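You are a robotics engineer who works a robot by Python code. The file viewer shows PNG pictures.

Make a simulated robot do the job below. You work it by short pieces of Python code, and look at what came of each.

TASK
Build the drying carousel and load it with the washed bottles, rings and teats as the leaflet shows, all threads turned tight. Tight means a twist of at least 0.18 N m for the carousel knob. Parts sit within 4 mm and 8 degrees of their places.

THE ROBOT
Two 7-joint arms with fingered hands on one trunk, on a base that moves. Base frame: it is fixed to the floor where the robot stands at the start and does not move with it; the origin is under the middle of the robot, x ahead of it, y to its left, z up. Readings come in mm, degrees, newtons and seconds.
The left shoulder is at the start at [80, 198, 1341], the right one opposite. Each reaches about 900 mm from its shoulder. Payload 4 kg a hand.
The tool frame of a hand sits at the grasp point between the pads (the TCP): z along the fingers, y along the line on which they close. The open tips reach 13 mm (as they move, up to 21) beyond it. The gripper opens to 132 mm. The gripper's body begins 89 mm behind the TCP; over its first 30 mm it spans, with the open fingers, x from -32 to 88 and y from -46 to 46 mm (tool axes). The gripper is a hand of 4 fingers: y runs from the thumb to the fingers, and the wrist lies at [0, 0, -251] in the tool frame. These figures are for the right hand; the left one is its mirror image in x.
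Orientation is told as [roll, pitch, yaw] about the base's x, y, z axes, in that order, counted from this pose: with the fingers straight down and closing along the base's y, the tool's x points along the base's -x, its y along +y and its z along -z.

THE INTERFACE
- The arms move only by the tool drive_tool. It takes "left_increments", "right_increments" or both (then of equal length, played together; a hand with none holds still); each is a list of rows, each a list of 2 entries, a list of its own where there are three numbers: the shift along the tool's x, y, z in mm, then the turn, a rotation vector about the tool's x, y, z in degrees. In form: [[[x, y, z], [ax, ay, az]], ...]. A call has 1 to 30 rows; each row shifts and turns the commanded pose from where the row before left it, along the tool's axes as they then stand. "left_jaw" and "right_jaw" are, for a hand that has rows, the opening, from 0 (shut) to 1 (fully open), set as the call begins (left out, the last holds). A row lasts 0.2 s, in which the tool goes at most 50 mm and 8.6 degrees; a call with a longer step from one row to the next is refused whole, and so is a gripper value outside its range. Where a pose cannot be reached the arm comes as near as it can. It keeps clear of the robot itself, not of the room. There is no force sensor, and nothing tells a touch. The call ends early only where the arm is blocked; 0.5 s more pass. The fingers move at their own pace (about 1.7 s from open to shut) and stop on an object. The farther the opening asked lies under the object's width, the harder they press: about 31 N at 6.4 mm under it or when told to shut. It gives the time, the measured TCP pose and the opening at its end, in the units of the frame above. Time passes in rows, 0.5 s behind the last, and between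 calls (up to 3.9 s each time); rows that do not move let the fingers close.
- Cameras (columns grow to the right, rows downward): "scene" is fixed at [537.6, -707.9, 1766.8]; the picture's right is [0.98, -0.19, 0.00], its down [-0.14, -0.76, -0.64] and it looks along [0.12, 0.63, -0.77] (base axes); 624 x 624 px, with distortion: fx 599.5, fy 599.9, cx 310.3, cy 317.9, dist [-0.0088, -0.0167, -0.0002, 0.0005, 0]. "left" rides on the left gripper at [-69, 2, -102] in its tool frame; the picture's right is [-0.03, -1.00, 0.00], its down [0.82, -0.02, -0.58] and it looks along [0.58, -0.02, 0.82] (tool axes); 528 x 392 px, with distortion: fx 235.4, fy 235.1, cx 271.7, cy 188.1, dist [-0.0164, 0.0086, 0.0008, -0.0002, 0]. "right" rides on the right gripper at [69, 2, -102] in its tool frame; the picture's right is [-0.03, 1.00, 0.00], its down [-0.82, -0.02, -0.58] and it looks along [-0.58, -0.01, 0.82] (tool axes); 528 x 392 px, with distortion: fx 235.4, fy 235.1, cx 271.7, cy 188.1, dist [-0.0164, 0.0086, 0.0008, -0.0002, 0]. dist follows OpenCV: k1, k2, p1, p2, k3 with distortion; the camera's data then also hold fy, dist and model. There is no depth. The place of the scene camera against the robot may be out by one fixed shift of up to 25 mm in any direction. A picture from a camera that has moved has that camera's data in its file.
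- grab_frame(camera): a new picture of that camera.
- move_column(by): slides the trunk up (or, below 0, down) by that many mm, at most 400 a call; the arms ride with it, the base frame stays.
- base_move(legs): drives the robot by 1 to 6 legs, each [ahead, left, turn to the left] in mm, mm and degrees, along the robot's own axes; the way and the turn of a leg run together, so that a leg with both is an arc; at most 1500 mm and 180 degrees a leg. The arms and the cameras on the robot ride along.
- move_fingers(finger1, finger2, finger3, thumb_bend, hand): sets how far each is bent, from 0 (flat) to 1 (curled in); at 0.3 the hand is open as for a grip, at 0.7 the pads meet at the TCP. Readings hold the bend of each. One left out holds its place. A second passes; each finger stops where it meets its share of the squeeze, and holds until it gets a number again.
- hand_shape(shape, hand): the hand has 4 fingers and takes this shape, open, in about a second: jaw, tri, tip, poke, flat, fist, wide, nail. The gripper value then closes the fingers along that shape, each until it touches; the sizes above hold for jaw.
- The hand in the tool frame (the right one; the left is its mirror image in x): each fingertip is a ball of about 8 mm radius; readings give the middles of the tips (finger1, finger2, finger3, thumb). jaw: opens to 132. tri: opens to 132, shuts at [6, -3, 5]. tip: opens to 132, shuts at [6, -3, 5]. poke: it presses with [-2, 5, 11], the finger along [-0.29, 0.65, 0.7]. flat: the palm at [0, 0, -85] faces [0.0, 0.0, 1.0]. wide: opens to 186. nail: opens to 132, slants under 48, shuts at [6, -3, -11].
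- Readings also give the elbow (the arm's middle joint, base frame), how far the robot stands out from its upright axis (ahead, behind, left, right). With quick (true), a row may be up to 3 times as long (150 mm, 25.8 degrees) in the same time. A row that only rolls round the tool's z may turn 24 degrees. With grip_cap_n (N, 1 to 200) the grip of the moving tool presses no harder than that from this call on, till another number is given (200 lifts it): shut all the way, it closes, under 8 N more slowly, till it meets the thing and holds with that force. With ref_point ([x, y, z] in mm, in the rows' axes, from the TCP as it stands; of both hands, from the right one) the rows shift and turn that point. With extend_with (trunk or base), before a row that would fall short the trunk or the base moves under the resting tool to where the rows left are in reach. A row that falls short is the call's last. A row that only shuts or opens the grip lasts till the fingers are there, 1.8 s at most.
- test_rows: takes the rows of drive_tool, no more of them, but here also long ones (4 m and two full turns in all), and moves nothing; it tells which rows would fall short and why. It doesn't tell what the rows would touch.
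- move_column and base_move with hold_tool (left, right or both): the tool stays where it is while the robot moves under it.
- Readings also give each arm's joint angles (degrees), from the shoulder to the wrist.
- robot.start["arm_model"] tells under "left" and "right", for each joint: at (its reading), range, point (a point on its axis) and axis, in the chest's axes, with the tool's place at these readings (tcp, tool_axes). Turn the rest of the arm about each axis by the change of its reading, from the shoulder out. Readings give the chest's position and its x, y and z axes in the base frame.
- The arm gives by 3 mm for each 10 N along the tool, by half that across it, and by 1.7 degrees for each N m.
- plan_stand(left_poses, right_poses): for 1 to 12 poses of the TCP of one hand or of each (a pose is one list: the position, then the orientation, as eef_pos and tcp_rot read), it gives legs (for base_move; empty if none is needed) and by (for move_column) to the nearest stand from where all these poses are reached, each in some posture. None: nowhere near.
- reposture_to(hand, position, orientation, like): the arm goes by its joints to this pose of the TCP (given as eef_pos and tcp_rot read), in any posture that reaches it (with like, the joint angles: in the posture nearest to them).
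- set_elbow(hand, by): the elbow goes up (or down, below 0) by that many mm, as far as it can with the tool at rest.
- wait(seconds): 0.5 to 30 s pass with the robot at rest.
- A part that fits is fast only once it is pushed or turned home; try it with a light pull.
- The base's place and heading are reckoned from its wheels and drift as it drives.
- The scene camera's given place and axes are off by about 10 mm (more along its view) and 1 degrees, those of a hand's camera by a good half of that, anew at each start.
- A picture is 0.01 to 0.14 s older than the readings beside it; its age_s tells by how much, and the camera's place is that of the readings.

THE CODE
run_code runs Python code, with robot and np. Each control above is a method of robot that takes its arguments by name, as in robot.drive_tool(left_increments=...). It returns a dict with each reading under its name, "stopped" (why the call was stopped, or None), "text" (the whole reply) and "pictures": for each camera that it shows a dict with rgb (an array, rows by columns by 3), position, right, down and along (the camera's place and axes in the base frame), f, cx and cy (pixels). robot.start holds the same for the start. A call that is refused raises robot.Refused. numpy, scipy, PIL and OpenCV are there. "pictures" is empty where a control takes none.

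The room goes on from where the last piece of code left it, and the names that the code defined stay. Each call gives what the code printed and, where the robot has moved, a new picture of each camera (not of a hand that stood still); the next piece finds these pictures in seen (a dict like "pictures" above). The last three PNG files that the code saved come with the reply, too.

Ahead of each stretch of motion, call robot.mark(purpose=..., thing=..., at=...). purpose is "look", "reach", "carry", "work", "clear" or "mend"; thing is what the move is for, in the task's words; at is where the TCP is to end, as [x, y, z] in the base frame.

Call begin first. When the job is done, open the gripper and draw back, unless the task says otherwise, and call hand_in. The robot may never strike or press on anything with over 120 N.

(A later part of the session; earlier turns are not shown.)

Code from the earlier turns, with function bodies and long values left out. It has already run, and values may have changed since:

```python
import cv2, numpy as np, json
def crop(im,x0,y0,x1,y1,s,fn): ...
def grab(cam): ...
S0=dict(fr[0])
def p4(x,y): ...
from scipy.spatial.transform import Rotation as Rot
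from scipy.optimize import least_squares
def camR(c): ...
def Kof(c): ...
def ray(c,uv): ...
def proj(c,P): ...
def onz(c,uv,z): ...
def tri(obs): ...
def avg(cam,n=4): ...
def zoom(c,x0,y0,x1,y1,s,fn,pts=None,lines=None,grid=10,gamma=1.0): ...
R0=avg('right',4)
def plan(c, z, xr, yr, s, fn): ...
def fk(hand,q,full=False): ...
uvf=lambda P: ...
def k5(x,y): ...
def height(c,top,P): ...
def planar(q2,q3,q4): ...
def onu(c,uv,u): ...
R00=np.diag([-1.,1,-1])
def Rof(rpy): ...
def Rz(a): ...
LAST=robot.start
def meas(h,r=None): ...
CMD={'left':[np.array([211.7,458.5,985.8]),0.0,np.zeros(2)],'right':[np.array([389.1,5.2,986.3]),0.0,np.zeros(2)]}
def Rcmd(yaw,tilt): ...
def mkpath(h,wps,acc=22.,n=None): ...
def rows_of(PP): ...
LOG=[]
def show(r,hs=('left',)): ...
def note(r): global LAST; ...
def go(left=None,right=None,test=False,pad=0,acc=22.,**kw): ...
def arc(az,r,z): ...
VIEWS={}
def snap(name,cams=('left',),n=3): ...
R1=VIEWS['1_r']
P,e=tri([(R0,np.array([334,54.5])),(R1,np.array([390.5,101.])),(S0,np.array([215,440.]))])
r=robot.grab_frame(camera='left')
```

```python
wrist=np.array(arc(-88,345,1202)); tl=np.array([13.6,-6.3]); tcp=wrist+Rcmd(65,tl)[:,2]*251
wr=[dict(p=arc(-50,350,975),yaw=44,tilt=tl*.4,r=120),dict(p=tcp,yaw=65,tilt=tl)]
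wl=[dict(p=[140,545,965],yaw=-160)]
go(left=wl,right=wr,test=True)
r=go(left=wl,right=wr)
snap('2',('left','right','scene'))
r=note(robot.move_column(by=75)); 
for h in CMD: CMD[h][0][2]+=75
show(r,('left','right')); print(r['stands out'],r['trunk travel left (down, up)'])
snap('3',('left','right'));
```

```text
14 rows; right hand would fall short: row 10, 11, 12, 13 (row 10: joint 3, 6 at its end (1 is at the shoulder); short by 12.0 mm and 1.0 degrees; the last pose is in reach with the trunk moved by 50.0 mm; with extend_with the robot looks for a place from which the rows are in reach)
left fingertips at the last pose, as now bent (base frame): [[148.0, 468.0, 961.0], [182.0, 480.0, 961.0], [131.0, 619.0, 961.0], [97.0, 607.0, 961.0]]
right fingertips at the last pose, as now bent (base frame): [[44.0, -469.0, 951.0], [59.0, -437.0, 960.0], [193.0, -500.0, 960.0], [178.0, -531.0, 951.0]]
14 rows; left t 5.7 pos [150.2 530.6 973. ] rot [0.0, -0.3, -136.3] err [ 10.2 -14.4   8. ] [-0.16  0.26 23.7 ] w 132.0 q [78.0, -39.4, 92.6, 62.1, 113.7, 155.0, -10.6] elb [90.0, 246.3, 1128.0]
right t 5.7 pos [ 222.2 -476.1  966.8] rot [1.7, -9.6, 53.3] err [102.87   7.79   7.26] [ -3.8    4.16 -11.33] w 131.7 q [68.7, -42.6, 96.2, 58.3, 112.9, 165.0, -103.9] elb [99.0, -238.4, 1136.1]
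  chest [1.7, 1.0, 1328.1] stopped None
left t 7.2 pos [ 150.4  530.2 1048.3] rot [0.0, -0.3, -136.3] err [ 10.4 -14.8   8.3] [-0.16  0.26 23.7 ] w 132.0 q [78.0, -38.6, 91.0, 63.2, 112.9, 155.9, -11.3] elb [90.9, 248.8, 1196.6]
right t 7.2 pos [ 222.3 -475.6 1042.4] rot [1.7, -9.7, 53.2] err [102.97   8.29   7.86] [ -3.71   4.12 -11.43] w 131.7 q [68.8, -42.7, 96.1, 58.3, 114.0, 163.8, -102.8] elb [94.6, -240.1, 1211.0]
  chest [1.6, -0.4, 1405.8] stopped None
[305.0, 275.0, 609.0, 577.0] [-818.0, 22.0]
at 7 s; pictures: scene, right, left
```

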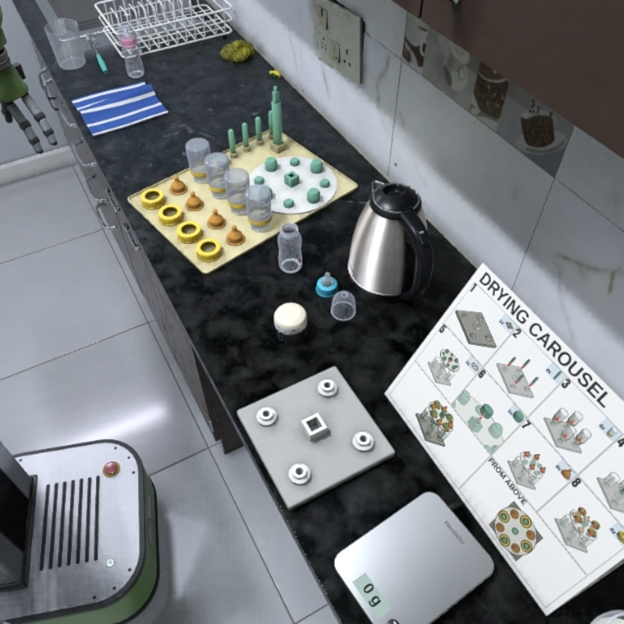

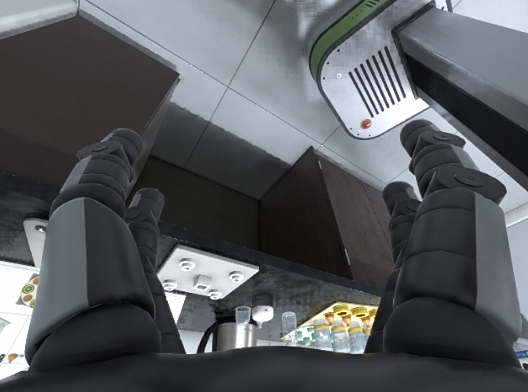

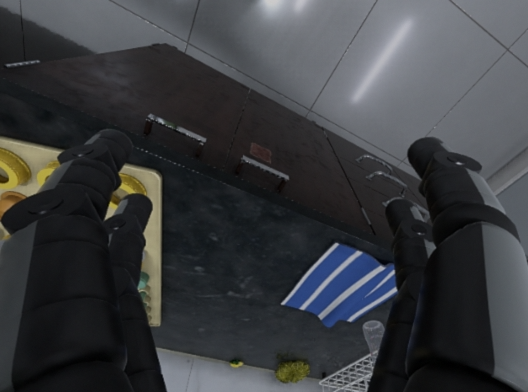

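```python
print(LOG[-2]['text'][-700:]); print(LOG[-2].keys())
def resync(h,yaw0=None):
    p,R=meas(h); M=R@R00
    yaw=np.degrees(np.arctan2(M[1,0]-M[0,1],M[0,0]+M[1,1])); y0=CMD[h][1] if yaw0 is None else yaw0
    yaw+=360*round((y0-yaw)/360)
    t=Rot.from_matrix(M@Rz(-yaw)).as_rotvec(degrees=True)
    CMD[h]=[p.copy(),yaw,t[:2].copy()]
robot.mark(purpose='reach',thing='first peg (drive up to the counter)',at=[490,490,1048])
r=note(robot.base_move(legs=[[130,-42,0],[210,0,0]]))
resync('left');resync('right'); print(r['text'])
snap('4',('left','right','scene'));
```

```text
0, 73.8, 5.2], [-18.2, 74.0, 3.6], [-17.5, -74.7, 5.4], [18.0, -74.3, 5.1]]
right_joint angles: [68.7, -42.6, 96.2, 58.3, 112.9, 165.0, -103.9]
right_elbow: [99.0, -238.4, 1136.1]
right hand out of reach, approached as far as the arm can: row 10 (row 10: joint 3, 6 at its end (1 is at the shoulder); short by 12.0 mm and 2.0 degrees)
left joints allow a turn about the tool's z of: [160.0, -190.0]
right joints allow a turn about the tool's z of: [270.0, -70.0]
trunk travel left (down, up): [-743.0, 97.0]
robot x, y, heading: [-1.0, 2.3, -0.0]
stands out: [306.0, 275.0, 609.0, 577.0]
chest position: [1.7, 1.0, 1328.1]
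chest axes: [[1.0, 0.0, -0.0008], [0.0, 1.0, -0.0002], [0.0008, 0.0002, 1.0]]
dict_keys(['stopped', 'text', 'time', 'left_eef_pos', 'left_tcp_rot', 'left_grip_width', 'left_shape', 'left_bend', 'left_fingertips', 'left_joint angles', 'left_elbow', 'right_eef_pos', 'right_tcp_rot', 'right_grip_width', 'right_shape', 'right_bend', 'right_fingertips', 'right_joint angles', 'right_elbow', 'right hand out of reach, approached as far as the arm can', "left joints allow a turn about the tool's z of", "right joints allow a turn about the tool's z of", 'trunk travel left (down, up)', 'robot x, y, heading', 'stands out', 'chest position', 'chest axes', 'pictures'])
time: 10.5
left_eef_pos: [488.6, 489.4, 1048.2]
left_tcp_rot: [-0.1, -0.1, -136.2]
left_grip_width: 132.0
left_shape: jaw
left_bend: [0.3, 0.3, 0.3, 0.3]
left_fingertips: [[-18.2, 73.8, 4.1], [18.0, 74.1, 5.5], [17.8, -73.7, 4.9], [-18.0, -73.9, 5.7]]
left_joint angles: [78.2, -38.7, 91.0, 63.4, 113.1, 155.9, -11.3]
left_elbow: [429.2, 205.7, 1201.0]
right_eef_pos: [561.9, -516.7, 1041.4]
right_tcp_rot: [1.8, -9.6, 53.2]
right_grip_width: 131.7
right_shape: jaw
right_bend: [0.3, 0.3, 0.3, 0.3]
right_fingertips: [[18.0, 73.8, 5.2], [-18.2, 74.0, 3.6], [-17.5, -74.7, 5.4], [18.0, -74.3, 5.1]]
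right_joint angles: [68.7, -42.7, 96.2, 58.2, 113.9, 163.9, -102.9]
right_elbow: [433.7, -281.3, 1208.6]
trunk travel left (down, up): [-815.0, 25.0]
robot x, y, heading: [339.9, -40.6, -0.1]
stands out: [307.0, 275.0, 609.0, 577.0]
chest position: [339.9, -42.4, 1405.4]
chest axes: [[1.0, 0.0005, -0.0022], [-0.0005, 1.0, -0.0001], [0.0022, 0.0001, 1.0]]
at 11 s; pictures: scene, right, left
```

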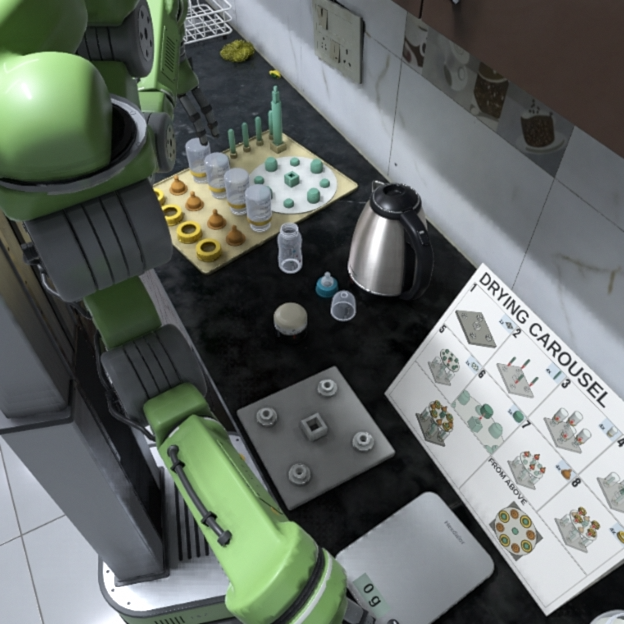

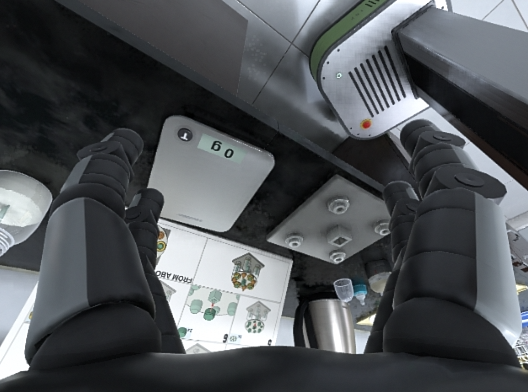

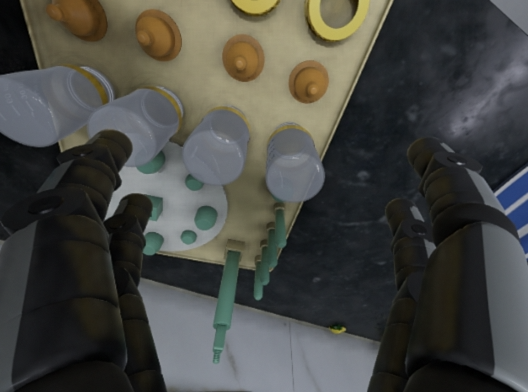

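```python
def go(left=None,right=None,test=False,pad=0,acc=22.,**kw):
    W={h:w for h,w in (('left',left),('right',right)) if w}
    PP={h:mkpath(h,w,acc) for h,w in W.items()}; N=max(len(p)-1 for p in PP.values())
    PP={h:mkpath(h,w,acc,N) for h,w in W.items()}
    RR={h:rows_of(p)+[[[0,0,0],[0,0,0]]]*pad for h,p in PP.items()}
    k=int(np.ceil(N/30)); RT={h:rows_of(np.vstack([p[:-1:k],p[-1:]])) for h,p in PP.items()}; N+=pad
    r=robot.test_rows(**{h+'_increments':x for h,x in RT.items()})
    if test: print(N,'rows;',r['text']); return PP
    if 'every row is in reach' not in r['text']: print(r['text']); raise RuntimeError('not in reach; nothing moved')
    nc=int(np.ceil(N/30)); cuts=np.linspace(0,N,nc+1).round().astype(int); bad=False
    for a,b in zip(cuts[:-1],cuts[1:]):
        r=note(robot.drive_tool(**{h+'_increments':x[a:b] for h,x in RR.items()},**(kw if a==0 else {})))
        for h,p in PP.items():
            q=p[min(b,len(p)-1)]; CMD[h]=[q[:3].copy(),q[3],q[4:].copy()]
        bad=bool(r['stopped']) or 'out of reach' in r['text']
        if bad: print(r['text']); break
    print(N,'rows',end='; '); show(r,tuple(W))
    if bad:
        for h in W: resync(h)
        raise RuntimeError('stopped')
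    return r
np.set_printoptions(precision=1)
# level the commanded poses as they were commanded
CMD['left'][2]=np.zeros(2)
tl=14*np.array([np.sin(np.radians(68)),-np.cos(np.radians(68))])
wr=[dict(p=[505,-520,975],yaw=68,tilt=tl)]
wl=[dict(p=[530,555,1030],yaw=-195)]
go(left=wl,right=wr,test=True)
r=go(left=wl,right=wr,left_jaw=0.6)
snap('5',('left','right','scene'));
print(r['left_bend'],r['left_fingertips'])
```

```text
9 rows; every row is in reach
left fingertips at the last pose, as now bent (base frame): [[492.0, 488.0, 1025.0], [527.0, 479.0, 1025.0], [566.0, 622.0, 1025.0], [531.0, 631.0, 1025.0]]
right fingertips at the last pose, as now bent (base frame): [[429.0, -508.0, 967.0], [442.0, -475.0, 975.0], [579.0, -531.0, 975.0], [566.0, -563.0, 967.0]]
9 rows; left t 12.8 pos [ 527.2  555.4 1030.7] rot [0.4, -0.1, 164.8] err [-2.8  0.4  0.7] [-0.4  0.2 -0.2] w 79.3 q [74.3, -18.3, 85.6, 42.8, 123.6, 143.1, -56.0] elb [448.5, 268.3, 1209.5]
right t 12.8 pos [ 502.9 -519.3  976.7] rot [0.1, -14.0, 67.7] err [-2.1  0.7  1.7] [ 0.   0.1 -0.3] w 131.7 q [79.5, -40.6, 87.5, 56.3, 123.9, 152.9, -118.8] elb [426.2, -274.9, 1185.6]
  chest [337.7, -42.2, 1401.8] stopped None
[0.46, 0.46, 0.46, 0.47] [[-18.2, 47.3, 3.9], [17.1, 47.0, 4.7], [18.8, -46.8, 4.2], [-18.9, -47.1, 5.8]]
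at 13 s; pictures: scene, right, left
```

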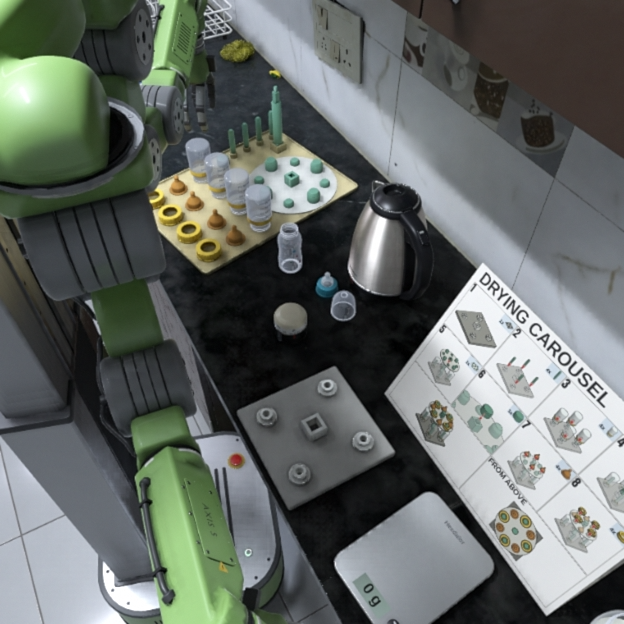

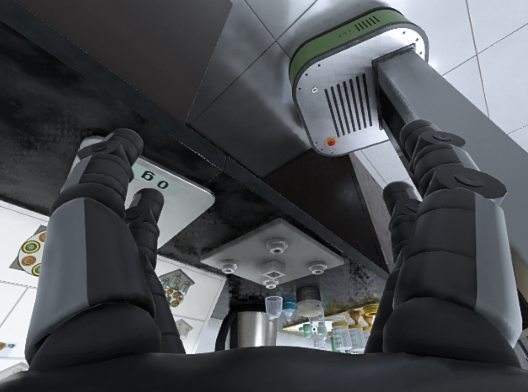

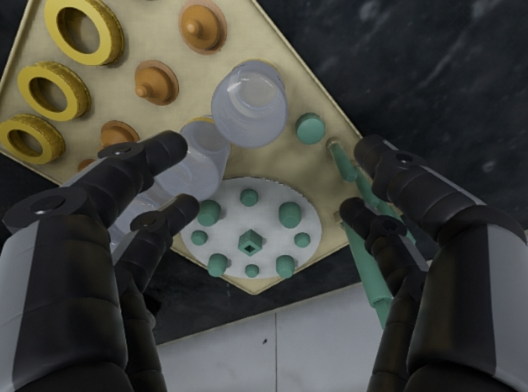

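```python
print(LAST['text'])
def tcp_from_cam(c):
    R=camR(c)@MR[c['cam']].T; return c['position']-R@MT[c['cam']],R
MR={};MT={'left':np.array([-69,2,-102.]),'right':np.array([69,2,-102.])}
for cam in ('left','right'):
    A=[];B=[]
    for k,c in VIEWS.items():
        if c['cam']==cam:
            p,R=meas(cam,c['read']); A.append(R.T@(c['position']-p)); B.append(R.T@camR(c)); print(k,A[-1],np.round(Rot.from_matrix(B[-1]@B[0].T).as_rotvec(degrees=True),2))
    MR[cam]=Rot.from_matrix(B).mean().as_matrix(); print(np.mean(A,0),np.std(A,0))
zoom(VIEWS['4_l'],130,150,340,375,5,'a.png',gamma=0.8)
zoom(VIEWS['5_l'],170,90,420,335,5,'b.png',gamma=0.8)
```

```text
time: 12.8
left_eef_pos: [527.2, 555.4, 1030.7]
left_tcp_rot: [0.4, -0.1, 164.8]
left_grip_width: 79.3
left_shape: jaw
left_bend: [0.46, 0.46, 0.46, 0.47]
left_fingertips: [[-18.2, 47.3, 3.9], [17.1, 47.0, 4.7], [18.8, -46.8, 4.2], [-18.9, -47.1, 5.8]]
left_joint angles: [74.3, -18.3, 85.6, 42.8, 123.6, 143.1, -56.0]
left_elbow: [448.5, 268.3, 1209.5]
right_eef_pos: [502.9, -519.3, 976.7]
right_tcp_rot: [0.1, -14.0, 67.7]
right_grip_width: 131.7
right_shape: jaw
right_bend: [0.3, 0.3, 0.3, 0.3]
right_fingertips: [[18.0, 73.8, 5.2], [-18.2, 74.0, 3.6], [-17.5, -74.7, 5.4], [18.0, -74.3, 5.1]]
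right_joint angles: [79.5, -40.6, 87.5, 56.3, 123.9, 152.9, -118.8]
right_elbow: [426.2, -274.9, 1185.6]
left joints allow a turn about the tool's z of: [120.0, -240.0]
right joints allow a turn about the tool's z of: [300.0, -60.0]
trunk travel left (down, up): [-815.0, 25.0]
robot x, y, heading: [339.8, -40.6, -0.1]
stands out: [275.0, 275.0, 675.0, 598.0]
chest position: [337.7, -42.2, 1401.8]
chest axes: [[1.0, 0.0005, -0.0005], [-0.0005, 1.0, -0.0003], [0.0005, 0.0003, 1.0]]
0_l [ -69.     1.4 -102.4] [0. 0. 0.]
1_l [ -68.2    1.4 -103.6] [-0.1 -0.  -0.2]
2_l [ -68.8    1.8 -102.1] [ 0.2  0.  -0. ]
3_l [ -69.3    1.  -102.4] [ 0.2  0.1 -0.1]
4_l [ -69.1    1.2 -102.5] [-0.1  0.1 -0.1]
5_l [ -67.5    2.1 -101.7] [ 0.1 -0.   0.1]
[ -68.6    1.5 -102.5] [0.6 0.4 0.6]
0_r [  69.2    0.6 -102. ] [0. 0. 0.]
1_r [  70.9    1.9 -100.8] [-0.   0.1 -0.1]
2_r [  68.1    1.6 -101.6] [-0.1 -0.  -0.1]
3_r [  68.7    1.4 -101.1] [-0.2 -0.1 -0.2]
4_r [  68.6    2.4 -101.2] [-0.2  0.  -0.1]
5_r [  70.3    1.3 -101.1] [-0.1  0.1 -0.2]
[  69.3    1.5 -101.3] [1.  0.5 0.4]
at 13 s; pictures: a.png, b.png
```

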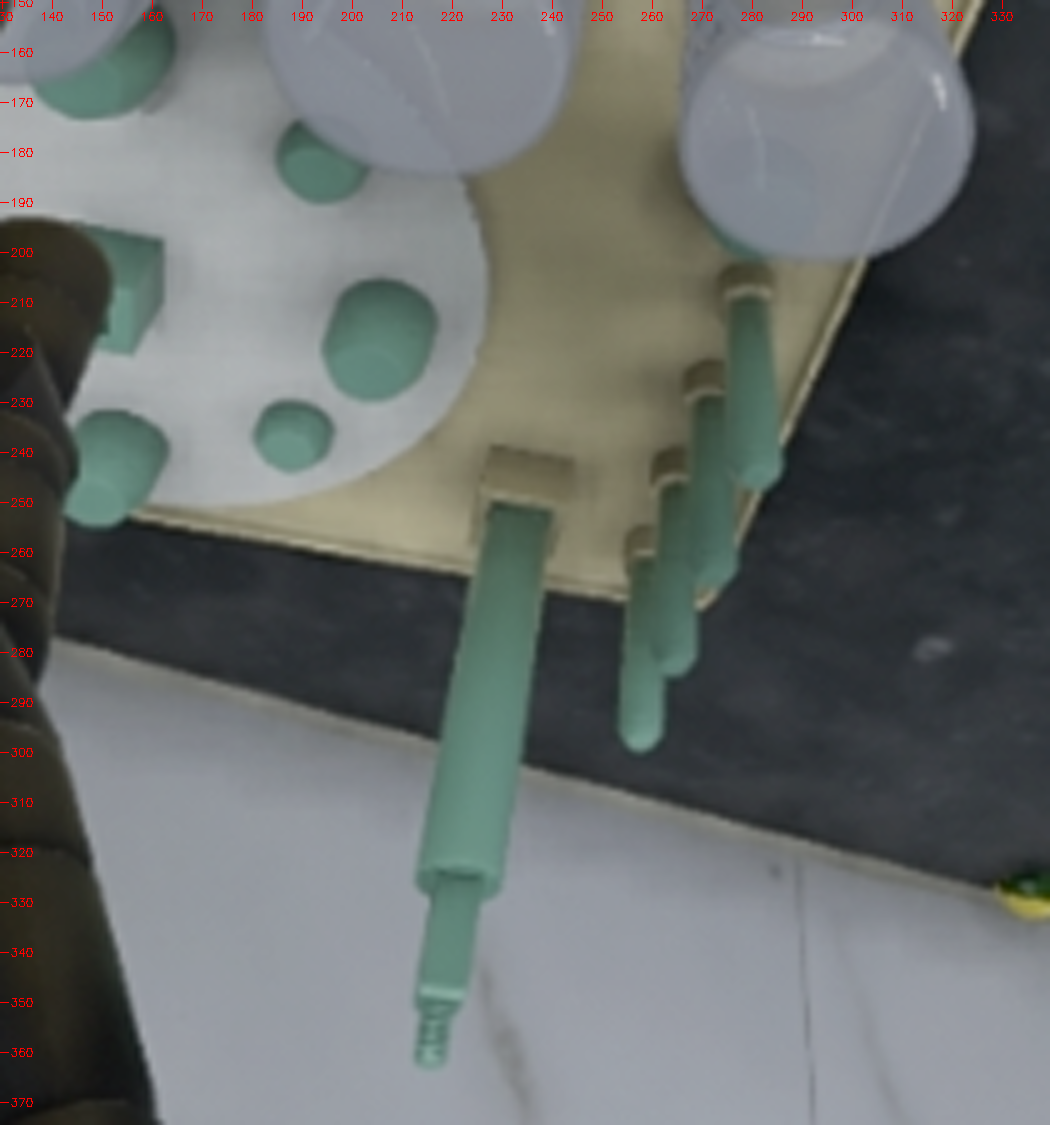

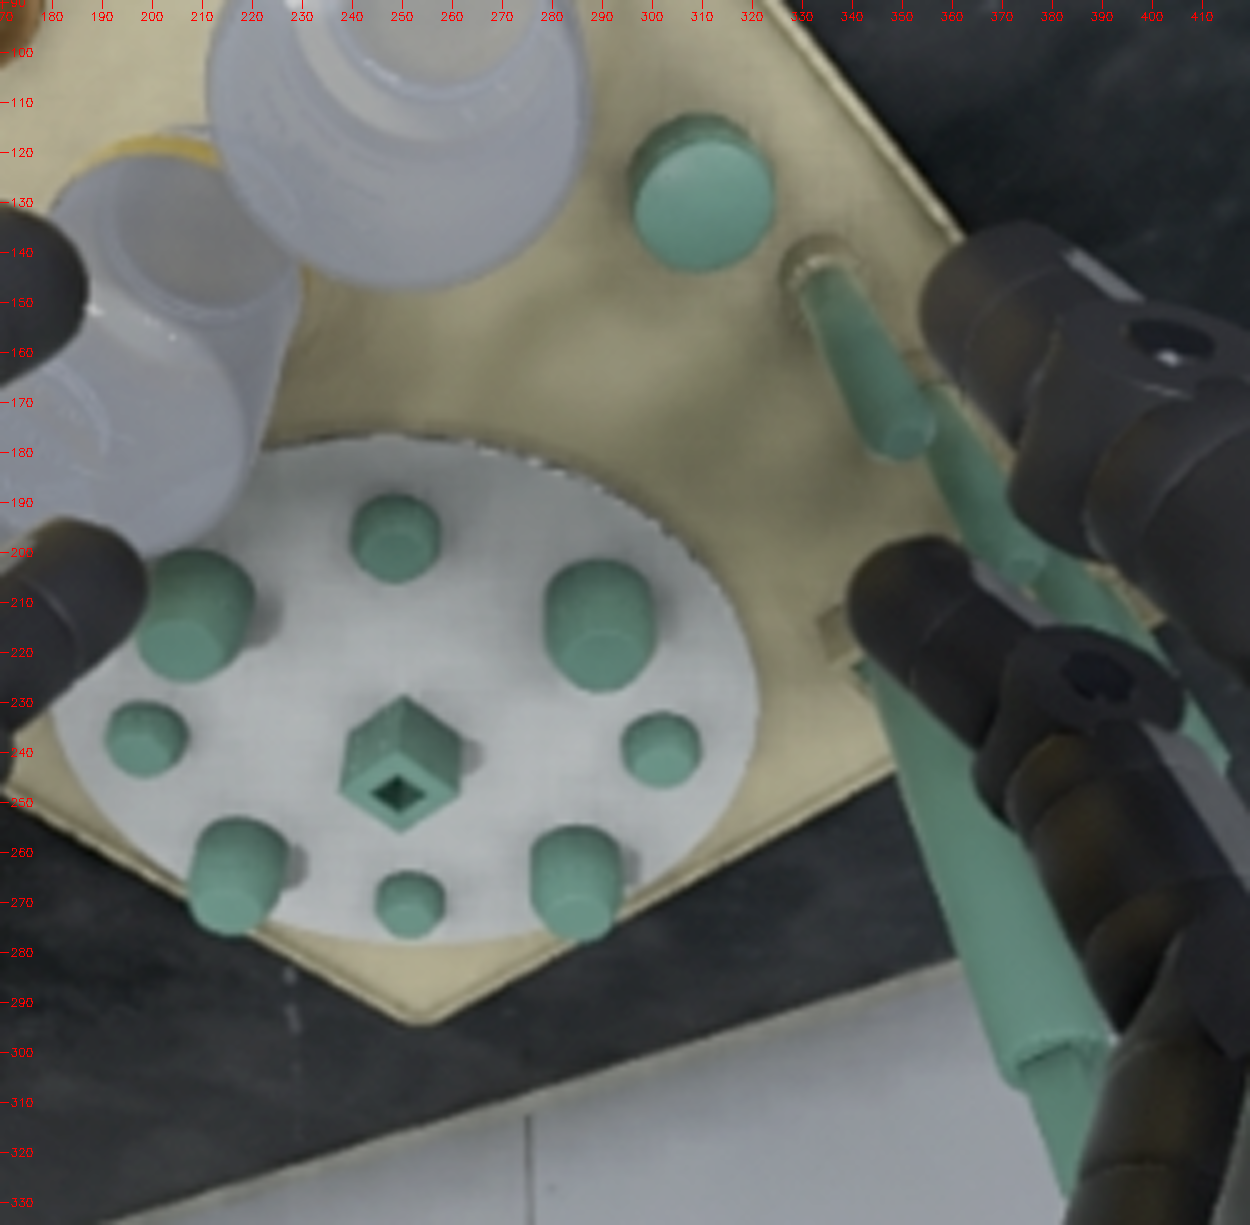

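```python
MT={'left':np.array([-69,1.5,-102.4]),'right':np.array([69,1.5,-101.6])}
v4,v5=VIEWS['4_l'],VIEWS['5_l']
print('tcp5',tcp_from_cam(v5)[0])
for k,a,b,s in [('peg1',(281,243.5),(349.3,177.5),k5(529,300)),('peg2',(272,263.5),(373.5,203),k5(597,268)),('boss',(204,224),(289.7,222),k5(729,450)),('sboss',(188,239.5),(302,243),k5(849,449))]:
    print(k,*tri([(v4,np.array(a)),(v5,np.array(b))]),tri([(v4,np.array(a)),(v5,np.array(b)),(S0,s)]))
print('post',tri([(v4,np.array([215.5,361])),(S0,k5(751,84))]))
```

```text
tcp5 [ 528.4  554.4 1029.9]
peg1 [593.8 613.  946.5] [array([-0.,  0.]), array([-0., -0.])] (array([593. , 612.2, 937.9]), [array([-0.2, -5.6]), array([-3.2, -5.3]), array([ 2.5, -4.7])])
peg2 [632.6 635.8 944.3] [array([-0. ,  0.1]), array([-0. , -0.1])] (array([628.5, 632.5, 940. ]), [array([ 0.3, -4.9]), array([-4.8, -5.1]), array([ 2.2, -5.1])])
boss [678.5 541.8 901.5] [array([-0.,  0.]), array([-0., -0.])] (array([680.3, 539.6, 890.4]), [array([-0.2, -5.4]), array([-1.8, -4.3]), array([ 2.8, -5.1])])
sboss [738.7 549.6 887.6] [array([ 0., -0.]), array([0., 0.])] (array([740.4, 547.3, 877.8]), [array([-0.1, -4.6]), array([-1.9, -3.8]), array([ 2.4, -5.1])])
post (array([ 700.7,  610.5, 1040.2]), [array([ -1.8, -10.1]), array([-0.4, -4.5])])
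at 13 s; pictures: none, as the robot has not moved
```

```python
r=go(left=[dict(p=[581,625,992],yaw=-239)],left_jaw=0.28)
snap('6',('left','scene'));
print(r['left_bend'],r['left_fingertips'],tcp_from_cam(VIEWS['6_l'])[0])
zoom(VIEWS['6_l'],0,0,528,392,2.6,'a.png',gamma=0.7,grid=20)
```

```text
8 rows; left t 14.9 pos [580.3 623.9 992.5] rot [0.3, 0.1, 121.2] err [-0.7 -1.1  0.5] [-0.2  0.2  0.2] w 37.1 q [70.8, 6.4, 67.1, 27.5, 135.1, 126.6, -84.5] elb [480.4, 335.8, 1221.9]
  chest [338.5, -40.6, 1402.5] stopped None
[0.59, 0.59, 0.59, 0.59] [[-18.3, 25.8, 4.8], [17.5, 26.2, 4.7], [18.0, -26.4, 5.5], [-17.7, -27.2, 5.4]] [579.9 624.5 994.1]
at 15 s; pictures: scene, left, a.png
```

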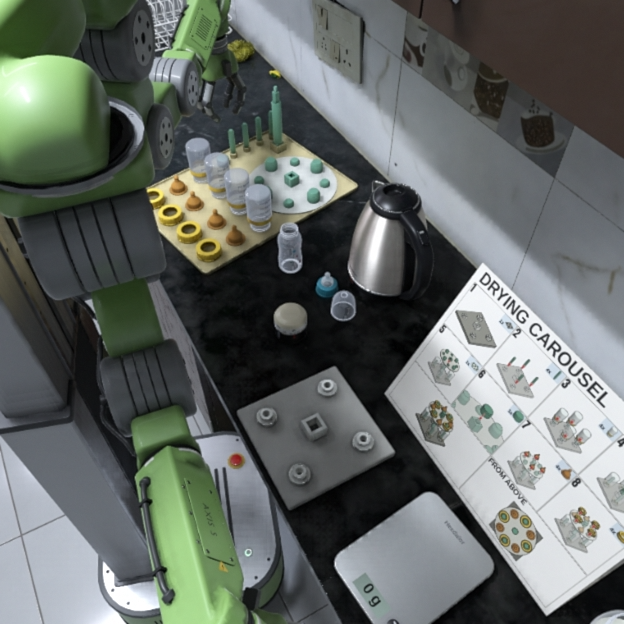

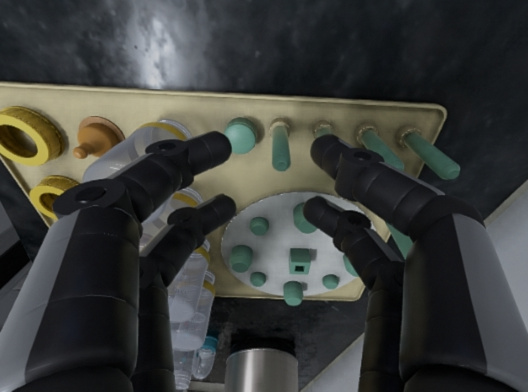

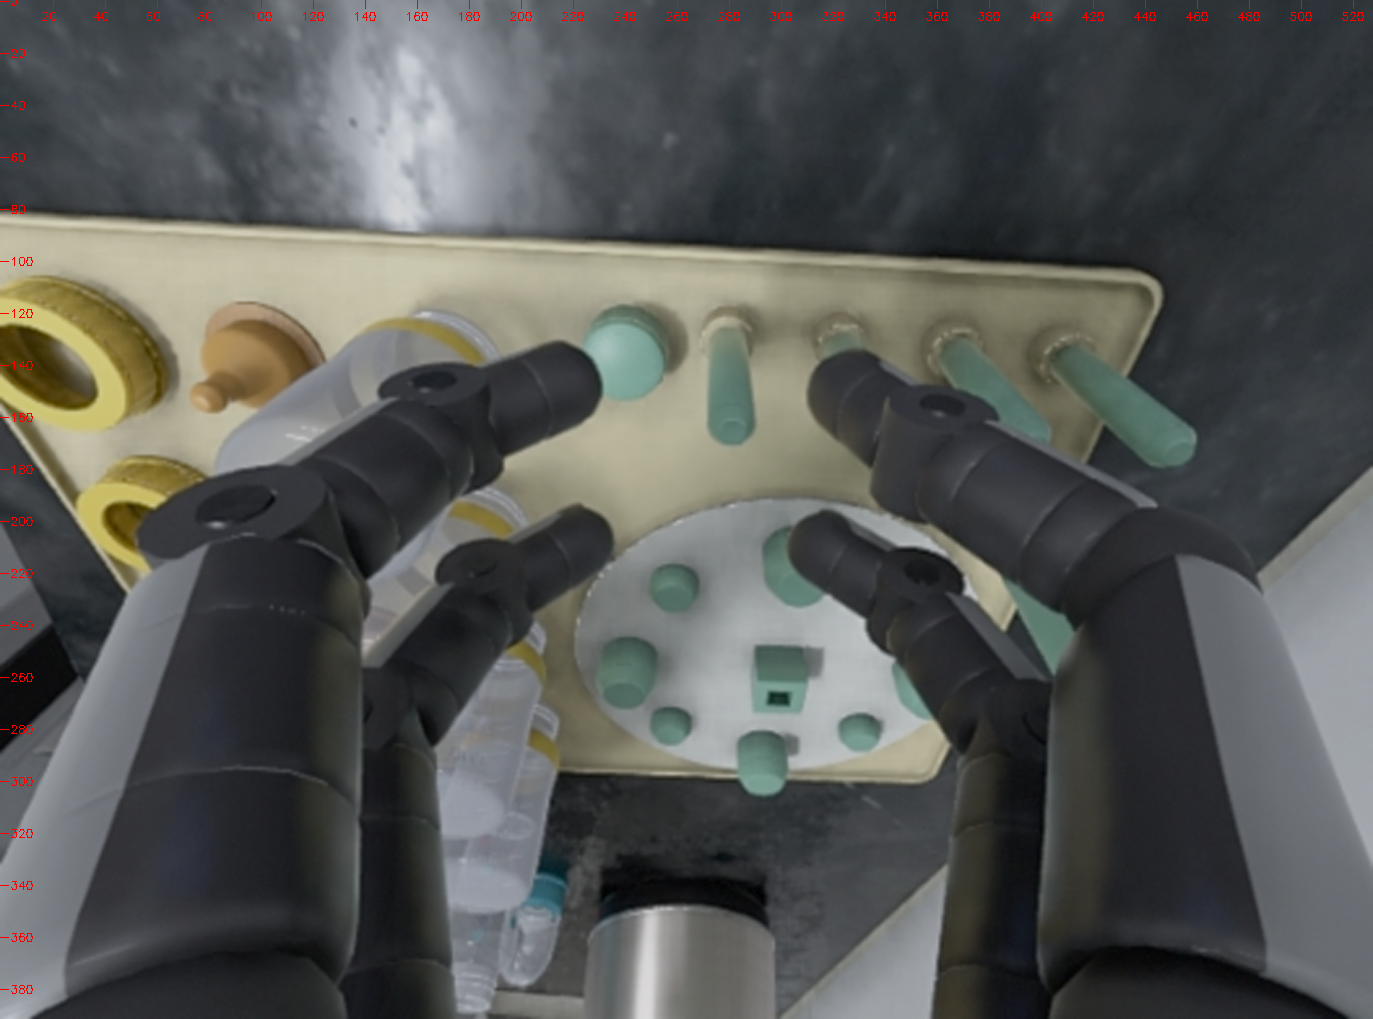

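```python
v6=VIEWS['6_l']
zoom(v6,190,95,470,315,5,'a.png',gamma=0.7)
zoom(v4,20,0,380,140,4,'b.png',gamma=0.7)
zoom(v5,0,0,240,180,6,'c.png',gamma=0.7)
```

```text
at 15 s; pictures: a.png, b.png, c.png
```

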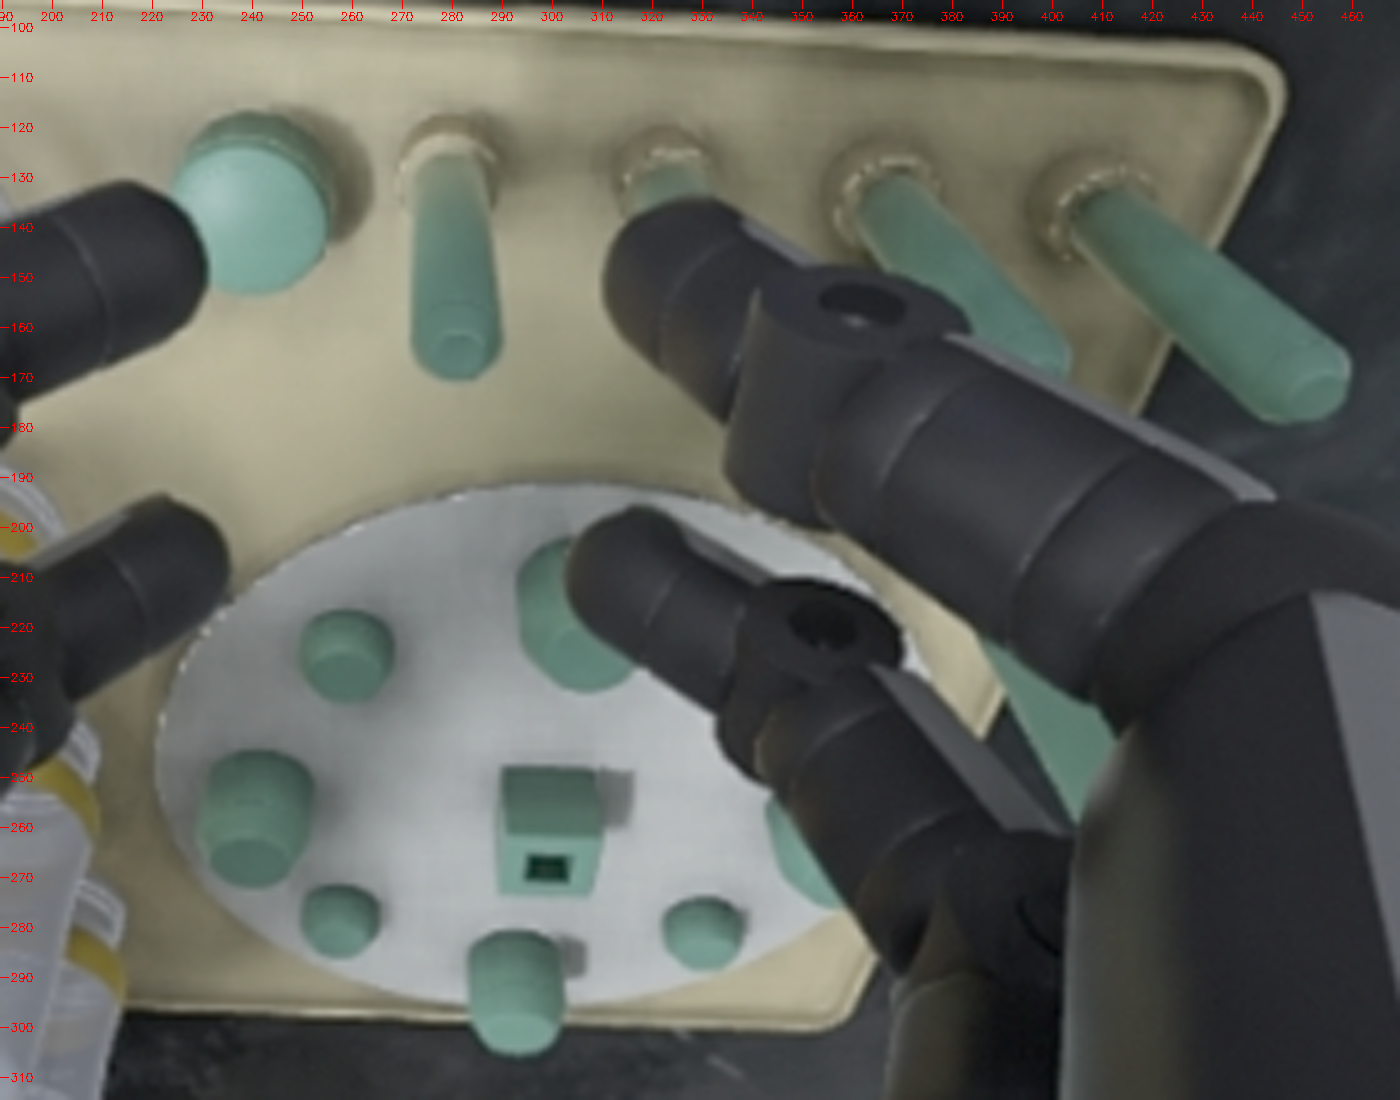

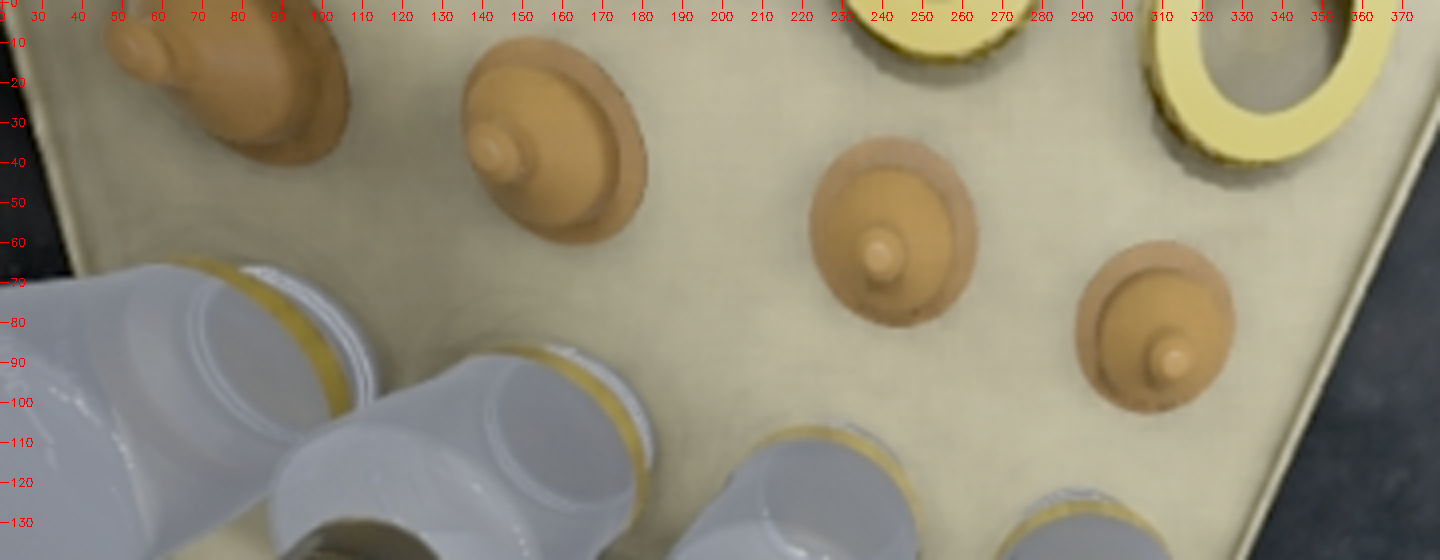

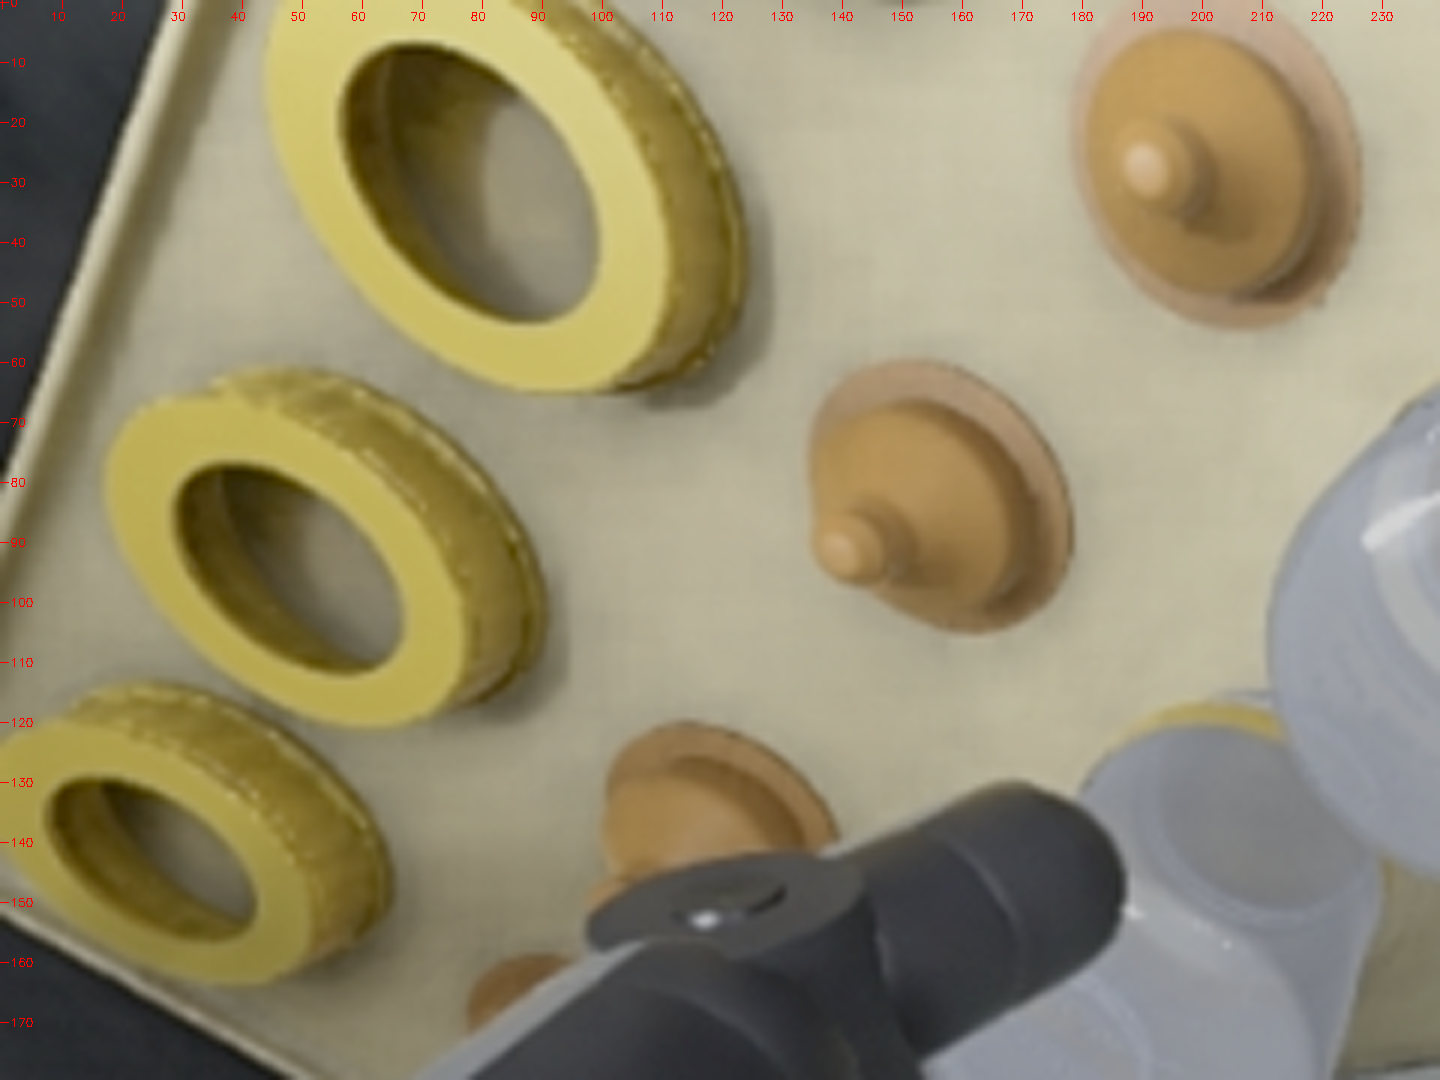

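```python
from scipy.ndimage import map_coordinates, gaussian_filter
CAL={'left':np.zeros(6),'right':np.zeros(6),'scene':np.zeros(6)}
def fix(c,cal=None,dv=None):
    cal=CAL[c['cam']] if cal is None else cal
    R=camR(c); p=np.array(c['position'],float)+R@cal[:3]; R=R@Rot.from_rotvec(cal[3:],degrees=True).as_matrix()
    if dv is not None:
        p=p+dv[:3]; R=Rot.from_rotvec(dv[3:],degrees=True).as_matrix()@R
    o=dict(c); o.update(position=p,right=R[:,0],down=R[:,1],along=R[:,2]); return o
def toolcam(c,cal=None):
    o=dict(c); R=MR[c['cam']]; o.update(position=MT[c['cam']],right=R[:,0],down=R[:,1],along=R[:,2]); return fix(o,cal)
def edges(c,pts,nrm,w=3.,chan=None,sign=0,minmag=3):
    im=c['rgb'].astype(np.float32); t=np.arange(-w-1,w+1.01,.25)
    X=pts[:,None,:]+nrm[:,None,:]*t[None,:,None]
    pr=np.stack([map_coordinates(im[...,k],[X[...,1],X[...,0]],order=3,mode='nearest') for k in range(3)],-1)
    if chan is None: g=np.linalg.norm(pr[:,4:]-pr[:,:-4],axis=-1)
    else:
        s=pr@np.array(chan,float); g=s[:,4:]-s[:,:-4]; g=np.abs(g) if sign==0 else g*sign
    tt=t[2:-2]; i=np.clip(g[:,1:-1].argmax(1)+1,1,g.shape[1]-2); k=np.arange(len(i))
    a,b,d=g[k,i-1],g[k,i],g[k,i+1]; den=a-2*b+d; off=np.where(den<-1e-6,.5*(a-d)/np.minimum(den,-1e-6),0).clip(-1,1)*.25
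    s=tt[i]+off; ok=(b>minmag)&(np.abs(s)<w)
    E=pts+nrm*s[:,None]; ok&=(E[:,0]>2)&(E[:,1]>2)&(E[:,0]<im.shape[1]-3)&(E[:,1]<im.shape[0]-3)
    return E,ok,b
def sphere_sil(c,C,r,ang):
    d=C-c['position'];D=np.linalg.norm(d);d=d/D; e1=c['right']-d*(d@c['right']);e1/=np.linalg.norm(e1);e2=np.cross(d,e1)
    rr=r*np.sqrt(1-(r/D)**2); a=np.radians(ang)
    return proj(c,C-d*r*r/D+rr*(np.outer(np.cos(a),e1)+np.outer(np.sin(a),e2)))
def sph_res(c,C,r,rays):
    d=C-c['position']; return (np.linalg.norm(np.cross(rays,d),axis=1)-r)/np.linalg.norm(d)*c['f']
OBS={'6_l':{'p1':(281.6,164.6),'p4':(453.8,172.4),'knob':(239.8,138),'hub':(299,268.2),'A':(259,229.6),'B':(239.6,267),'C':(257.4,281.8),'D':(293.2,301.6),'E':(330,284.6),'H':(307.2,227.6),'t1':(79.3,152.4)},
'5_l':{'knob':(310.2,130.6),'p1':(350,177.2),'hub':(249.2,248.4),'A':(248.4,201),'B':(206.8,220.4),'C':(198.2,240.8),'D':(215.6,272.2),'E':(251.4,273.6),'F':(285.6,273.6),'G':(302,242.8),'H':(289.8,222.2),'t1':(191.8,26.6),'t2':(141.3,90.9)},
'4_l':{'p1':(281.4,243.6),'p4':(257.6,297.8),'A':(193.6,185.2),'H':(204,224.2),'G':(187.8,240),'F':(148.8,251),'t1':(312.9,89.6),'t2':(239.9,63.6),'t3':(143.4,37.9),'t4':(54.1,11.4),'post':(215.5,361)},
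'0_s':{'p1':(230.3,129.6),'p4':(270.3,110.9),'hub':(290.9,174.8),'A':(258.7,178.2),'H':(270.4,159.6),'G':(294.2,159.7),'F':(315.9,161.4),'E':(324.4,180.8),'D':(313.2,190.7),'C':(288.3,200.9),'t1':(175.8,177.8),'t2':(192.2,193),'t3':(214.6,210.9),'t4':(233.7,227),'post':(274.9,86.6)}}
# fingertip contours
cal0=np.array([0,0,6,0,0,0.]); TIPS=[]
def tipedges(k,cal,w=4):
    c=VIEWS[k]; tc=toolcam(c,cal); ft=np.array(c['read'][c['cam']+'_fingertips']); out=[]
    y=np.abs(ft[:,1]).mean(); z=ft[:,2].mean()
    for f in ft:
        C=np.array([18*np.sign(f[0]),y*np.sign(f[1]),z]); u=proj(tc,C)
        ang=np.arange(-70,36,7.) if u[0]<270 else 180-np.arange(-70,36,7.)
        if y>60: ang=np.arange(-110,10,7.) if u[0]<270 else 180-np.arange(-110,10,7.)
        P=sphere_sil(tc,C,8,ang); n=P-u; n/=np.linalg.norm(n,axis=1,keepdims=True)
        E,ok,b=edges(c,P,n,w,chan=[.33,.34,.33],sign=1,minmag=12); out.append((k,C,E[ok]))
    return out
TIPS=sum([tipedges(k,cal0,5) for k in ('0_l','5_l','6_l')],[])
def ba(TIPS,verbose=True,sig=.4):
    names=sorted({n for o in OBS.values() for n in o if sum(n in q for q in OBS.values())>1})
    P0=[tri([(fix(VIEWS[k]),np.array(o[n])) for k,o in OBS.items() if n in o])[0] for n in names]
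    hv=[k for k in OBS if k[-1]!='s']
    x0=np.r_[CAL['left'],CAL['scene'],CAL['right'],8,np.zeros(6*len(hv)),np.ravel(P0)]
    def res(x,det=False):
        cal={'left':x[:6],'scene':x[6:12],'right':x[12:18]}; dv=x[19:19+6*len(hv)].reshape(-1,6); P=x[19+6*len(hv):].reshape(-1,3); out=[];D={}
        for k,o in OBS.items():
            c=fix(VIEWS[k],cal[VIEWS[k]['cam']],dv[hv.index(k)] if k in hv else None); nn=[n for n in o if n in names]
            e=proj(c,P[[names.index(n) for n in nn]])-np.array([o[n] for n in nn]); out.append(e.ravel()/sig); D[k]=dict(zip(nn,e.round(1).tolist()))
        for k,C,E in TIPS:
            if len(E):
                tc=toolcam(VIEWS[k],cal[VIEWS[k]['cam']]); e=sph_res(tc,C,x[18],ray(tc,E)); out.append(e/2.0); D[k+str(C.round())]=(e.mean().round(2),e.std().round(2))
        out+=[cal['left']/[4,4,6,.6,.6,.6],cal['right']/[4,4,6,.6,.6,.6],cal['scene']/[20,20,20,1,1,1],(dv/[.6,.6,.6,.1,.1,.1]).ravel(),[(x[18]-8)/.3]]
        return D if det else np.concatenate(out)
    s=least_squares(res,x0,loss='soft_l1',x_scale=1.)
    x=s.x; cov=np.linalg.inv(s.jac.T@s.jac); sd=np.sqrt(np.diag(cov))
    CAL['left']=x[:6];CAL['scene']=x[6:12];CAL['right']=x[12:18]
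    PTS=dict(zip(names,x[19+6*len(hv):].reshape(-1,3)))
    if verbose:
        with np.printoptions(precision=2):
            print('left',x[:6],sd[:6]);print('scene',x[6:12],sd[6:12]);print('right',x[12:18],sd[12:18]);print('r',x[18]);print(dict(zip(hv,x[19:19+6*len(hv)].reshape(-1,6))))
        for k,v in res(x,True).items(): print(k,v)
        for n,p in PTS.items(): print(n,p,end='; ')
    return PTS
PTS=ba(TIPS,False)
TIPS=sum([tipedges(k,CAL['left'],3) for k in ('0_l','5_l','6_l')],[])
PTS=ba(TIPS)
tc=toolcam(v6); print('\ncam in tool',tc['position'])
zoom(v6,170,110,380,250,6,'a.png',gamma=0.7,pts=np.vstack([E for k,C,E in TIPS if k=='6_l']),lines=[sphere_sil(tc,C,8,np.arange(0,361,10.)) for k,C,E in TIPS if k=='6_l']);
```

```text
left [ 0.14 -1.91  7.48  0.32  0.15 -0.01] [0.43 0.48 0.49 0.21 0.18 0.12]
scene [-16.66 -27.64   6.91  -0.35   0.77   0.42] [11.49 10.88  9.14  0.43  0.46  0.28]
right [ 0. -0.  0.  0.  0.  0.] [4.  4.  6.  0.6 0.6 0.6]
r 7.9309204477040245
{'6_l': array([-0.34, -0.02, -0.93,  0.03,  0.01,  0.02]), '5_l': array([-0.01,  0.22,  0.21,  0.03, -0.02,  0.03]), '4_l': array([ 0.37, -0.22,  0.35,  0.  , -0.02, -0.11])}
6_l {'p1': [-0.2, -0.1], 'p4': [-0.0, 0.1], 'knob': [0.0, 0.1], 'hub': [-0.1, 0.0], 'A': [-0.0, 0.1], 'B': [0.0, 0.1], 'C': [0.0, 0.2], 'D': [0.0, -0.3], 'E': [0.3, 0.1], 'H': [-0.1, -1.0], 't1': [0.1, -0.0]}
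5_l {'knob': [0.0, -0.1], 'p1': [0.1, -0.0], 'hub': [0.2, 0.1], 'A': [0.3, -0.1], 'B': [0.0, -0.1], 'C': [0.0, -0.3], 'D': [-0.2, 0.1], 'E': [-0.1, -0.1], 'F': [0.0, 0.1], 'G': [0.1, 0.1], 'H': [-0.1, 0.0], 't1': [-0.1, 0.1], 't2': [-0.1, -0.0]}
4_l {'p1': [-0.4, 0.6], 'p4': [0.5, 0.1], 'A': [-0.1, -0.2], 'H': [-0.5, 0.2], 'G': [-0.0, -0.2], 'F': [0.0, -0.6], 't1': [0.2, -0.1], 't2': [0.0, 0.2], 't3': [-0.0, 0.0], 't4': [-0.0, 0.0], 'post': [0.0, 0.0]}
0_s {'p1': [0.1, 0.7], 'p4': [0.4, 0.2], 'hub': [0.0, 0.1], 'A': [0.0, -0.2], 'H': [-0.1, -0.2], 'G': [-0.0, -0.0], 'F': [0.1, -0.5], 'E': [-0.3, 0.2], 'D': [0.1, -0.2], 'C': [0.1, -0.0], 't1': [-0.2, -0.3], 't2': [-0.0, 0.3], 't3': [-0.0, 0.0], 't4': [-0.0, 0.0], 'post': [0.0, 0.1]}
0_l[-18.  74.   5.] (np.float64(0.26), np.float64(0.14))
0_l[18. 74.  5.] (np.float64(0.1), np.float64(0.41))
0_l[ 18. -74.   5.] (np.float64(-0.42), np.float64(0.26))
0_l[-18. -74.   5.] (np.float64(-0.31), np.float64(0.38))
5_l[-18.  47.   5.] (np.float64(-0.06), np.float64(0.41))
5_l[18. 47.  5.] (np.float64(0.11), np.float64(0.22))
5_l[ 18. -47.   5.] (np.float64(0.2), np.float64(0.19))
5_l[-18. -47.   5.] (np.float64(0.12), np.float64(0.57))
6_l[-18.  26.   5.] (np.float64(-0.2), np.float64(0.29))
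6_l[18. 26.  5.] (np.float64(-0.16), np.float64(0.62))
6_l[ 18. -26.   5.] (np.float64(-0.02), np.float64(0.67))
6_l[-18. -26.   5.] (np.float64(0.29), np.float64(0.2))
A [643.8 495.5 878.6]; B [650.  437.3 894.9]; C [698.9 398.7 878.2]; D [759.1 405.9 893.5]; E [795.6 453.9 878.6]; F [788.4 514.7 894. ]; G [740.8 550.9 878.6]; H [680.3 542.7 893.6]; hub [719.  474.8 892.2]; knob [566.6 589.3 878. ]; p1 [595.1 614.3 939.4]; p4 [704.9 678.  940.4]; post [ 710.4  622.  1037.2]; t1 [449.6 508.8 898.9]; t2 [483.5 443.2 898.9]; t3 [527.7 370.1 900.4]; t4 [563.  309.1 900.4]; 
cam in tool [-66.3   1.3 -95.2]
at 15 s; pictures: a.png
```

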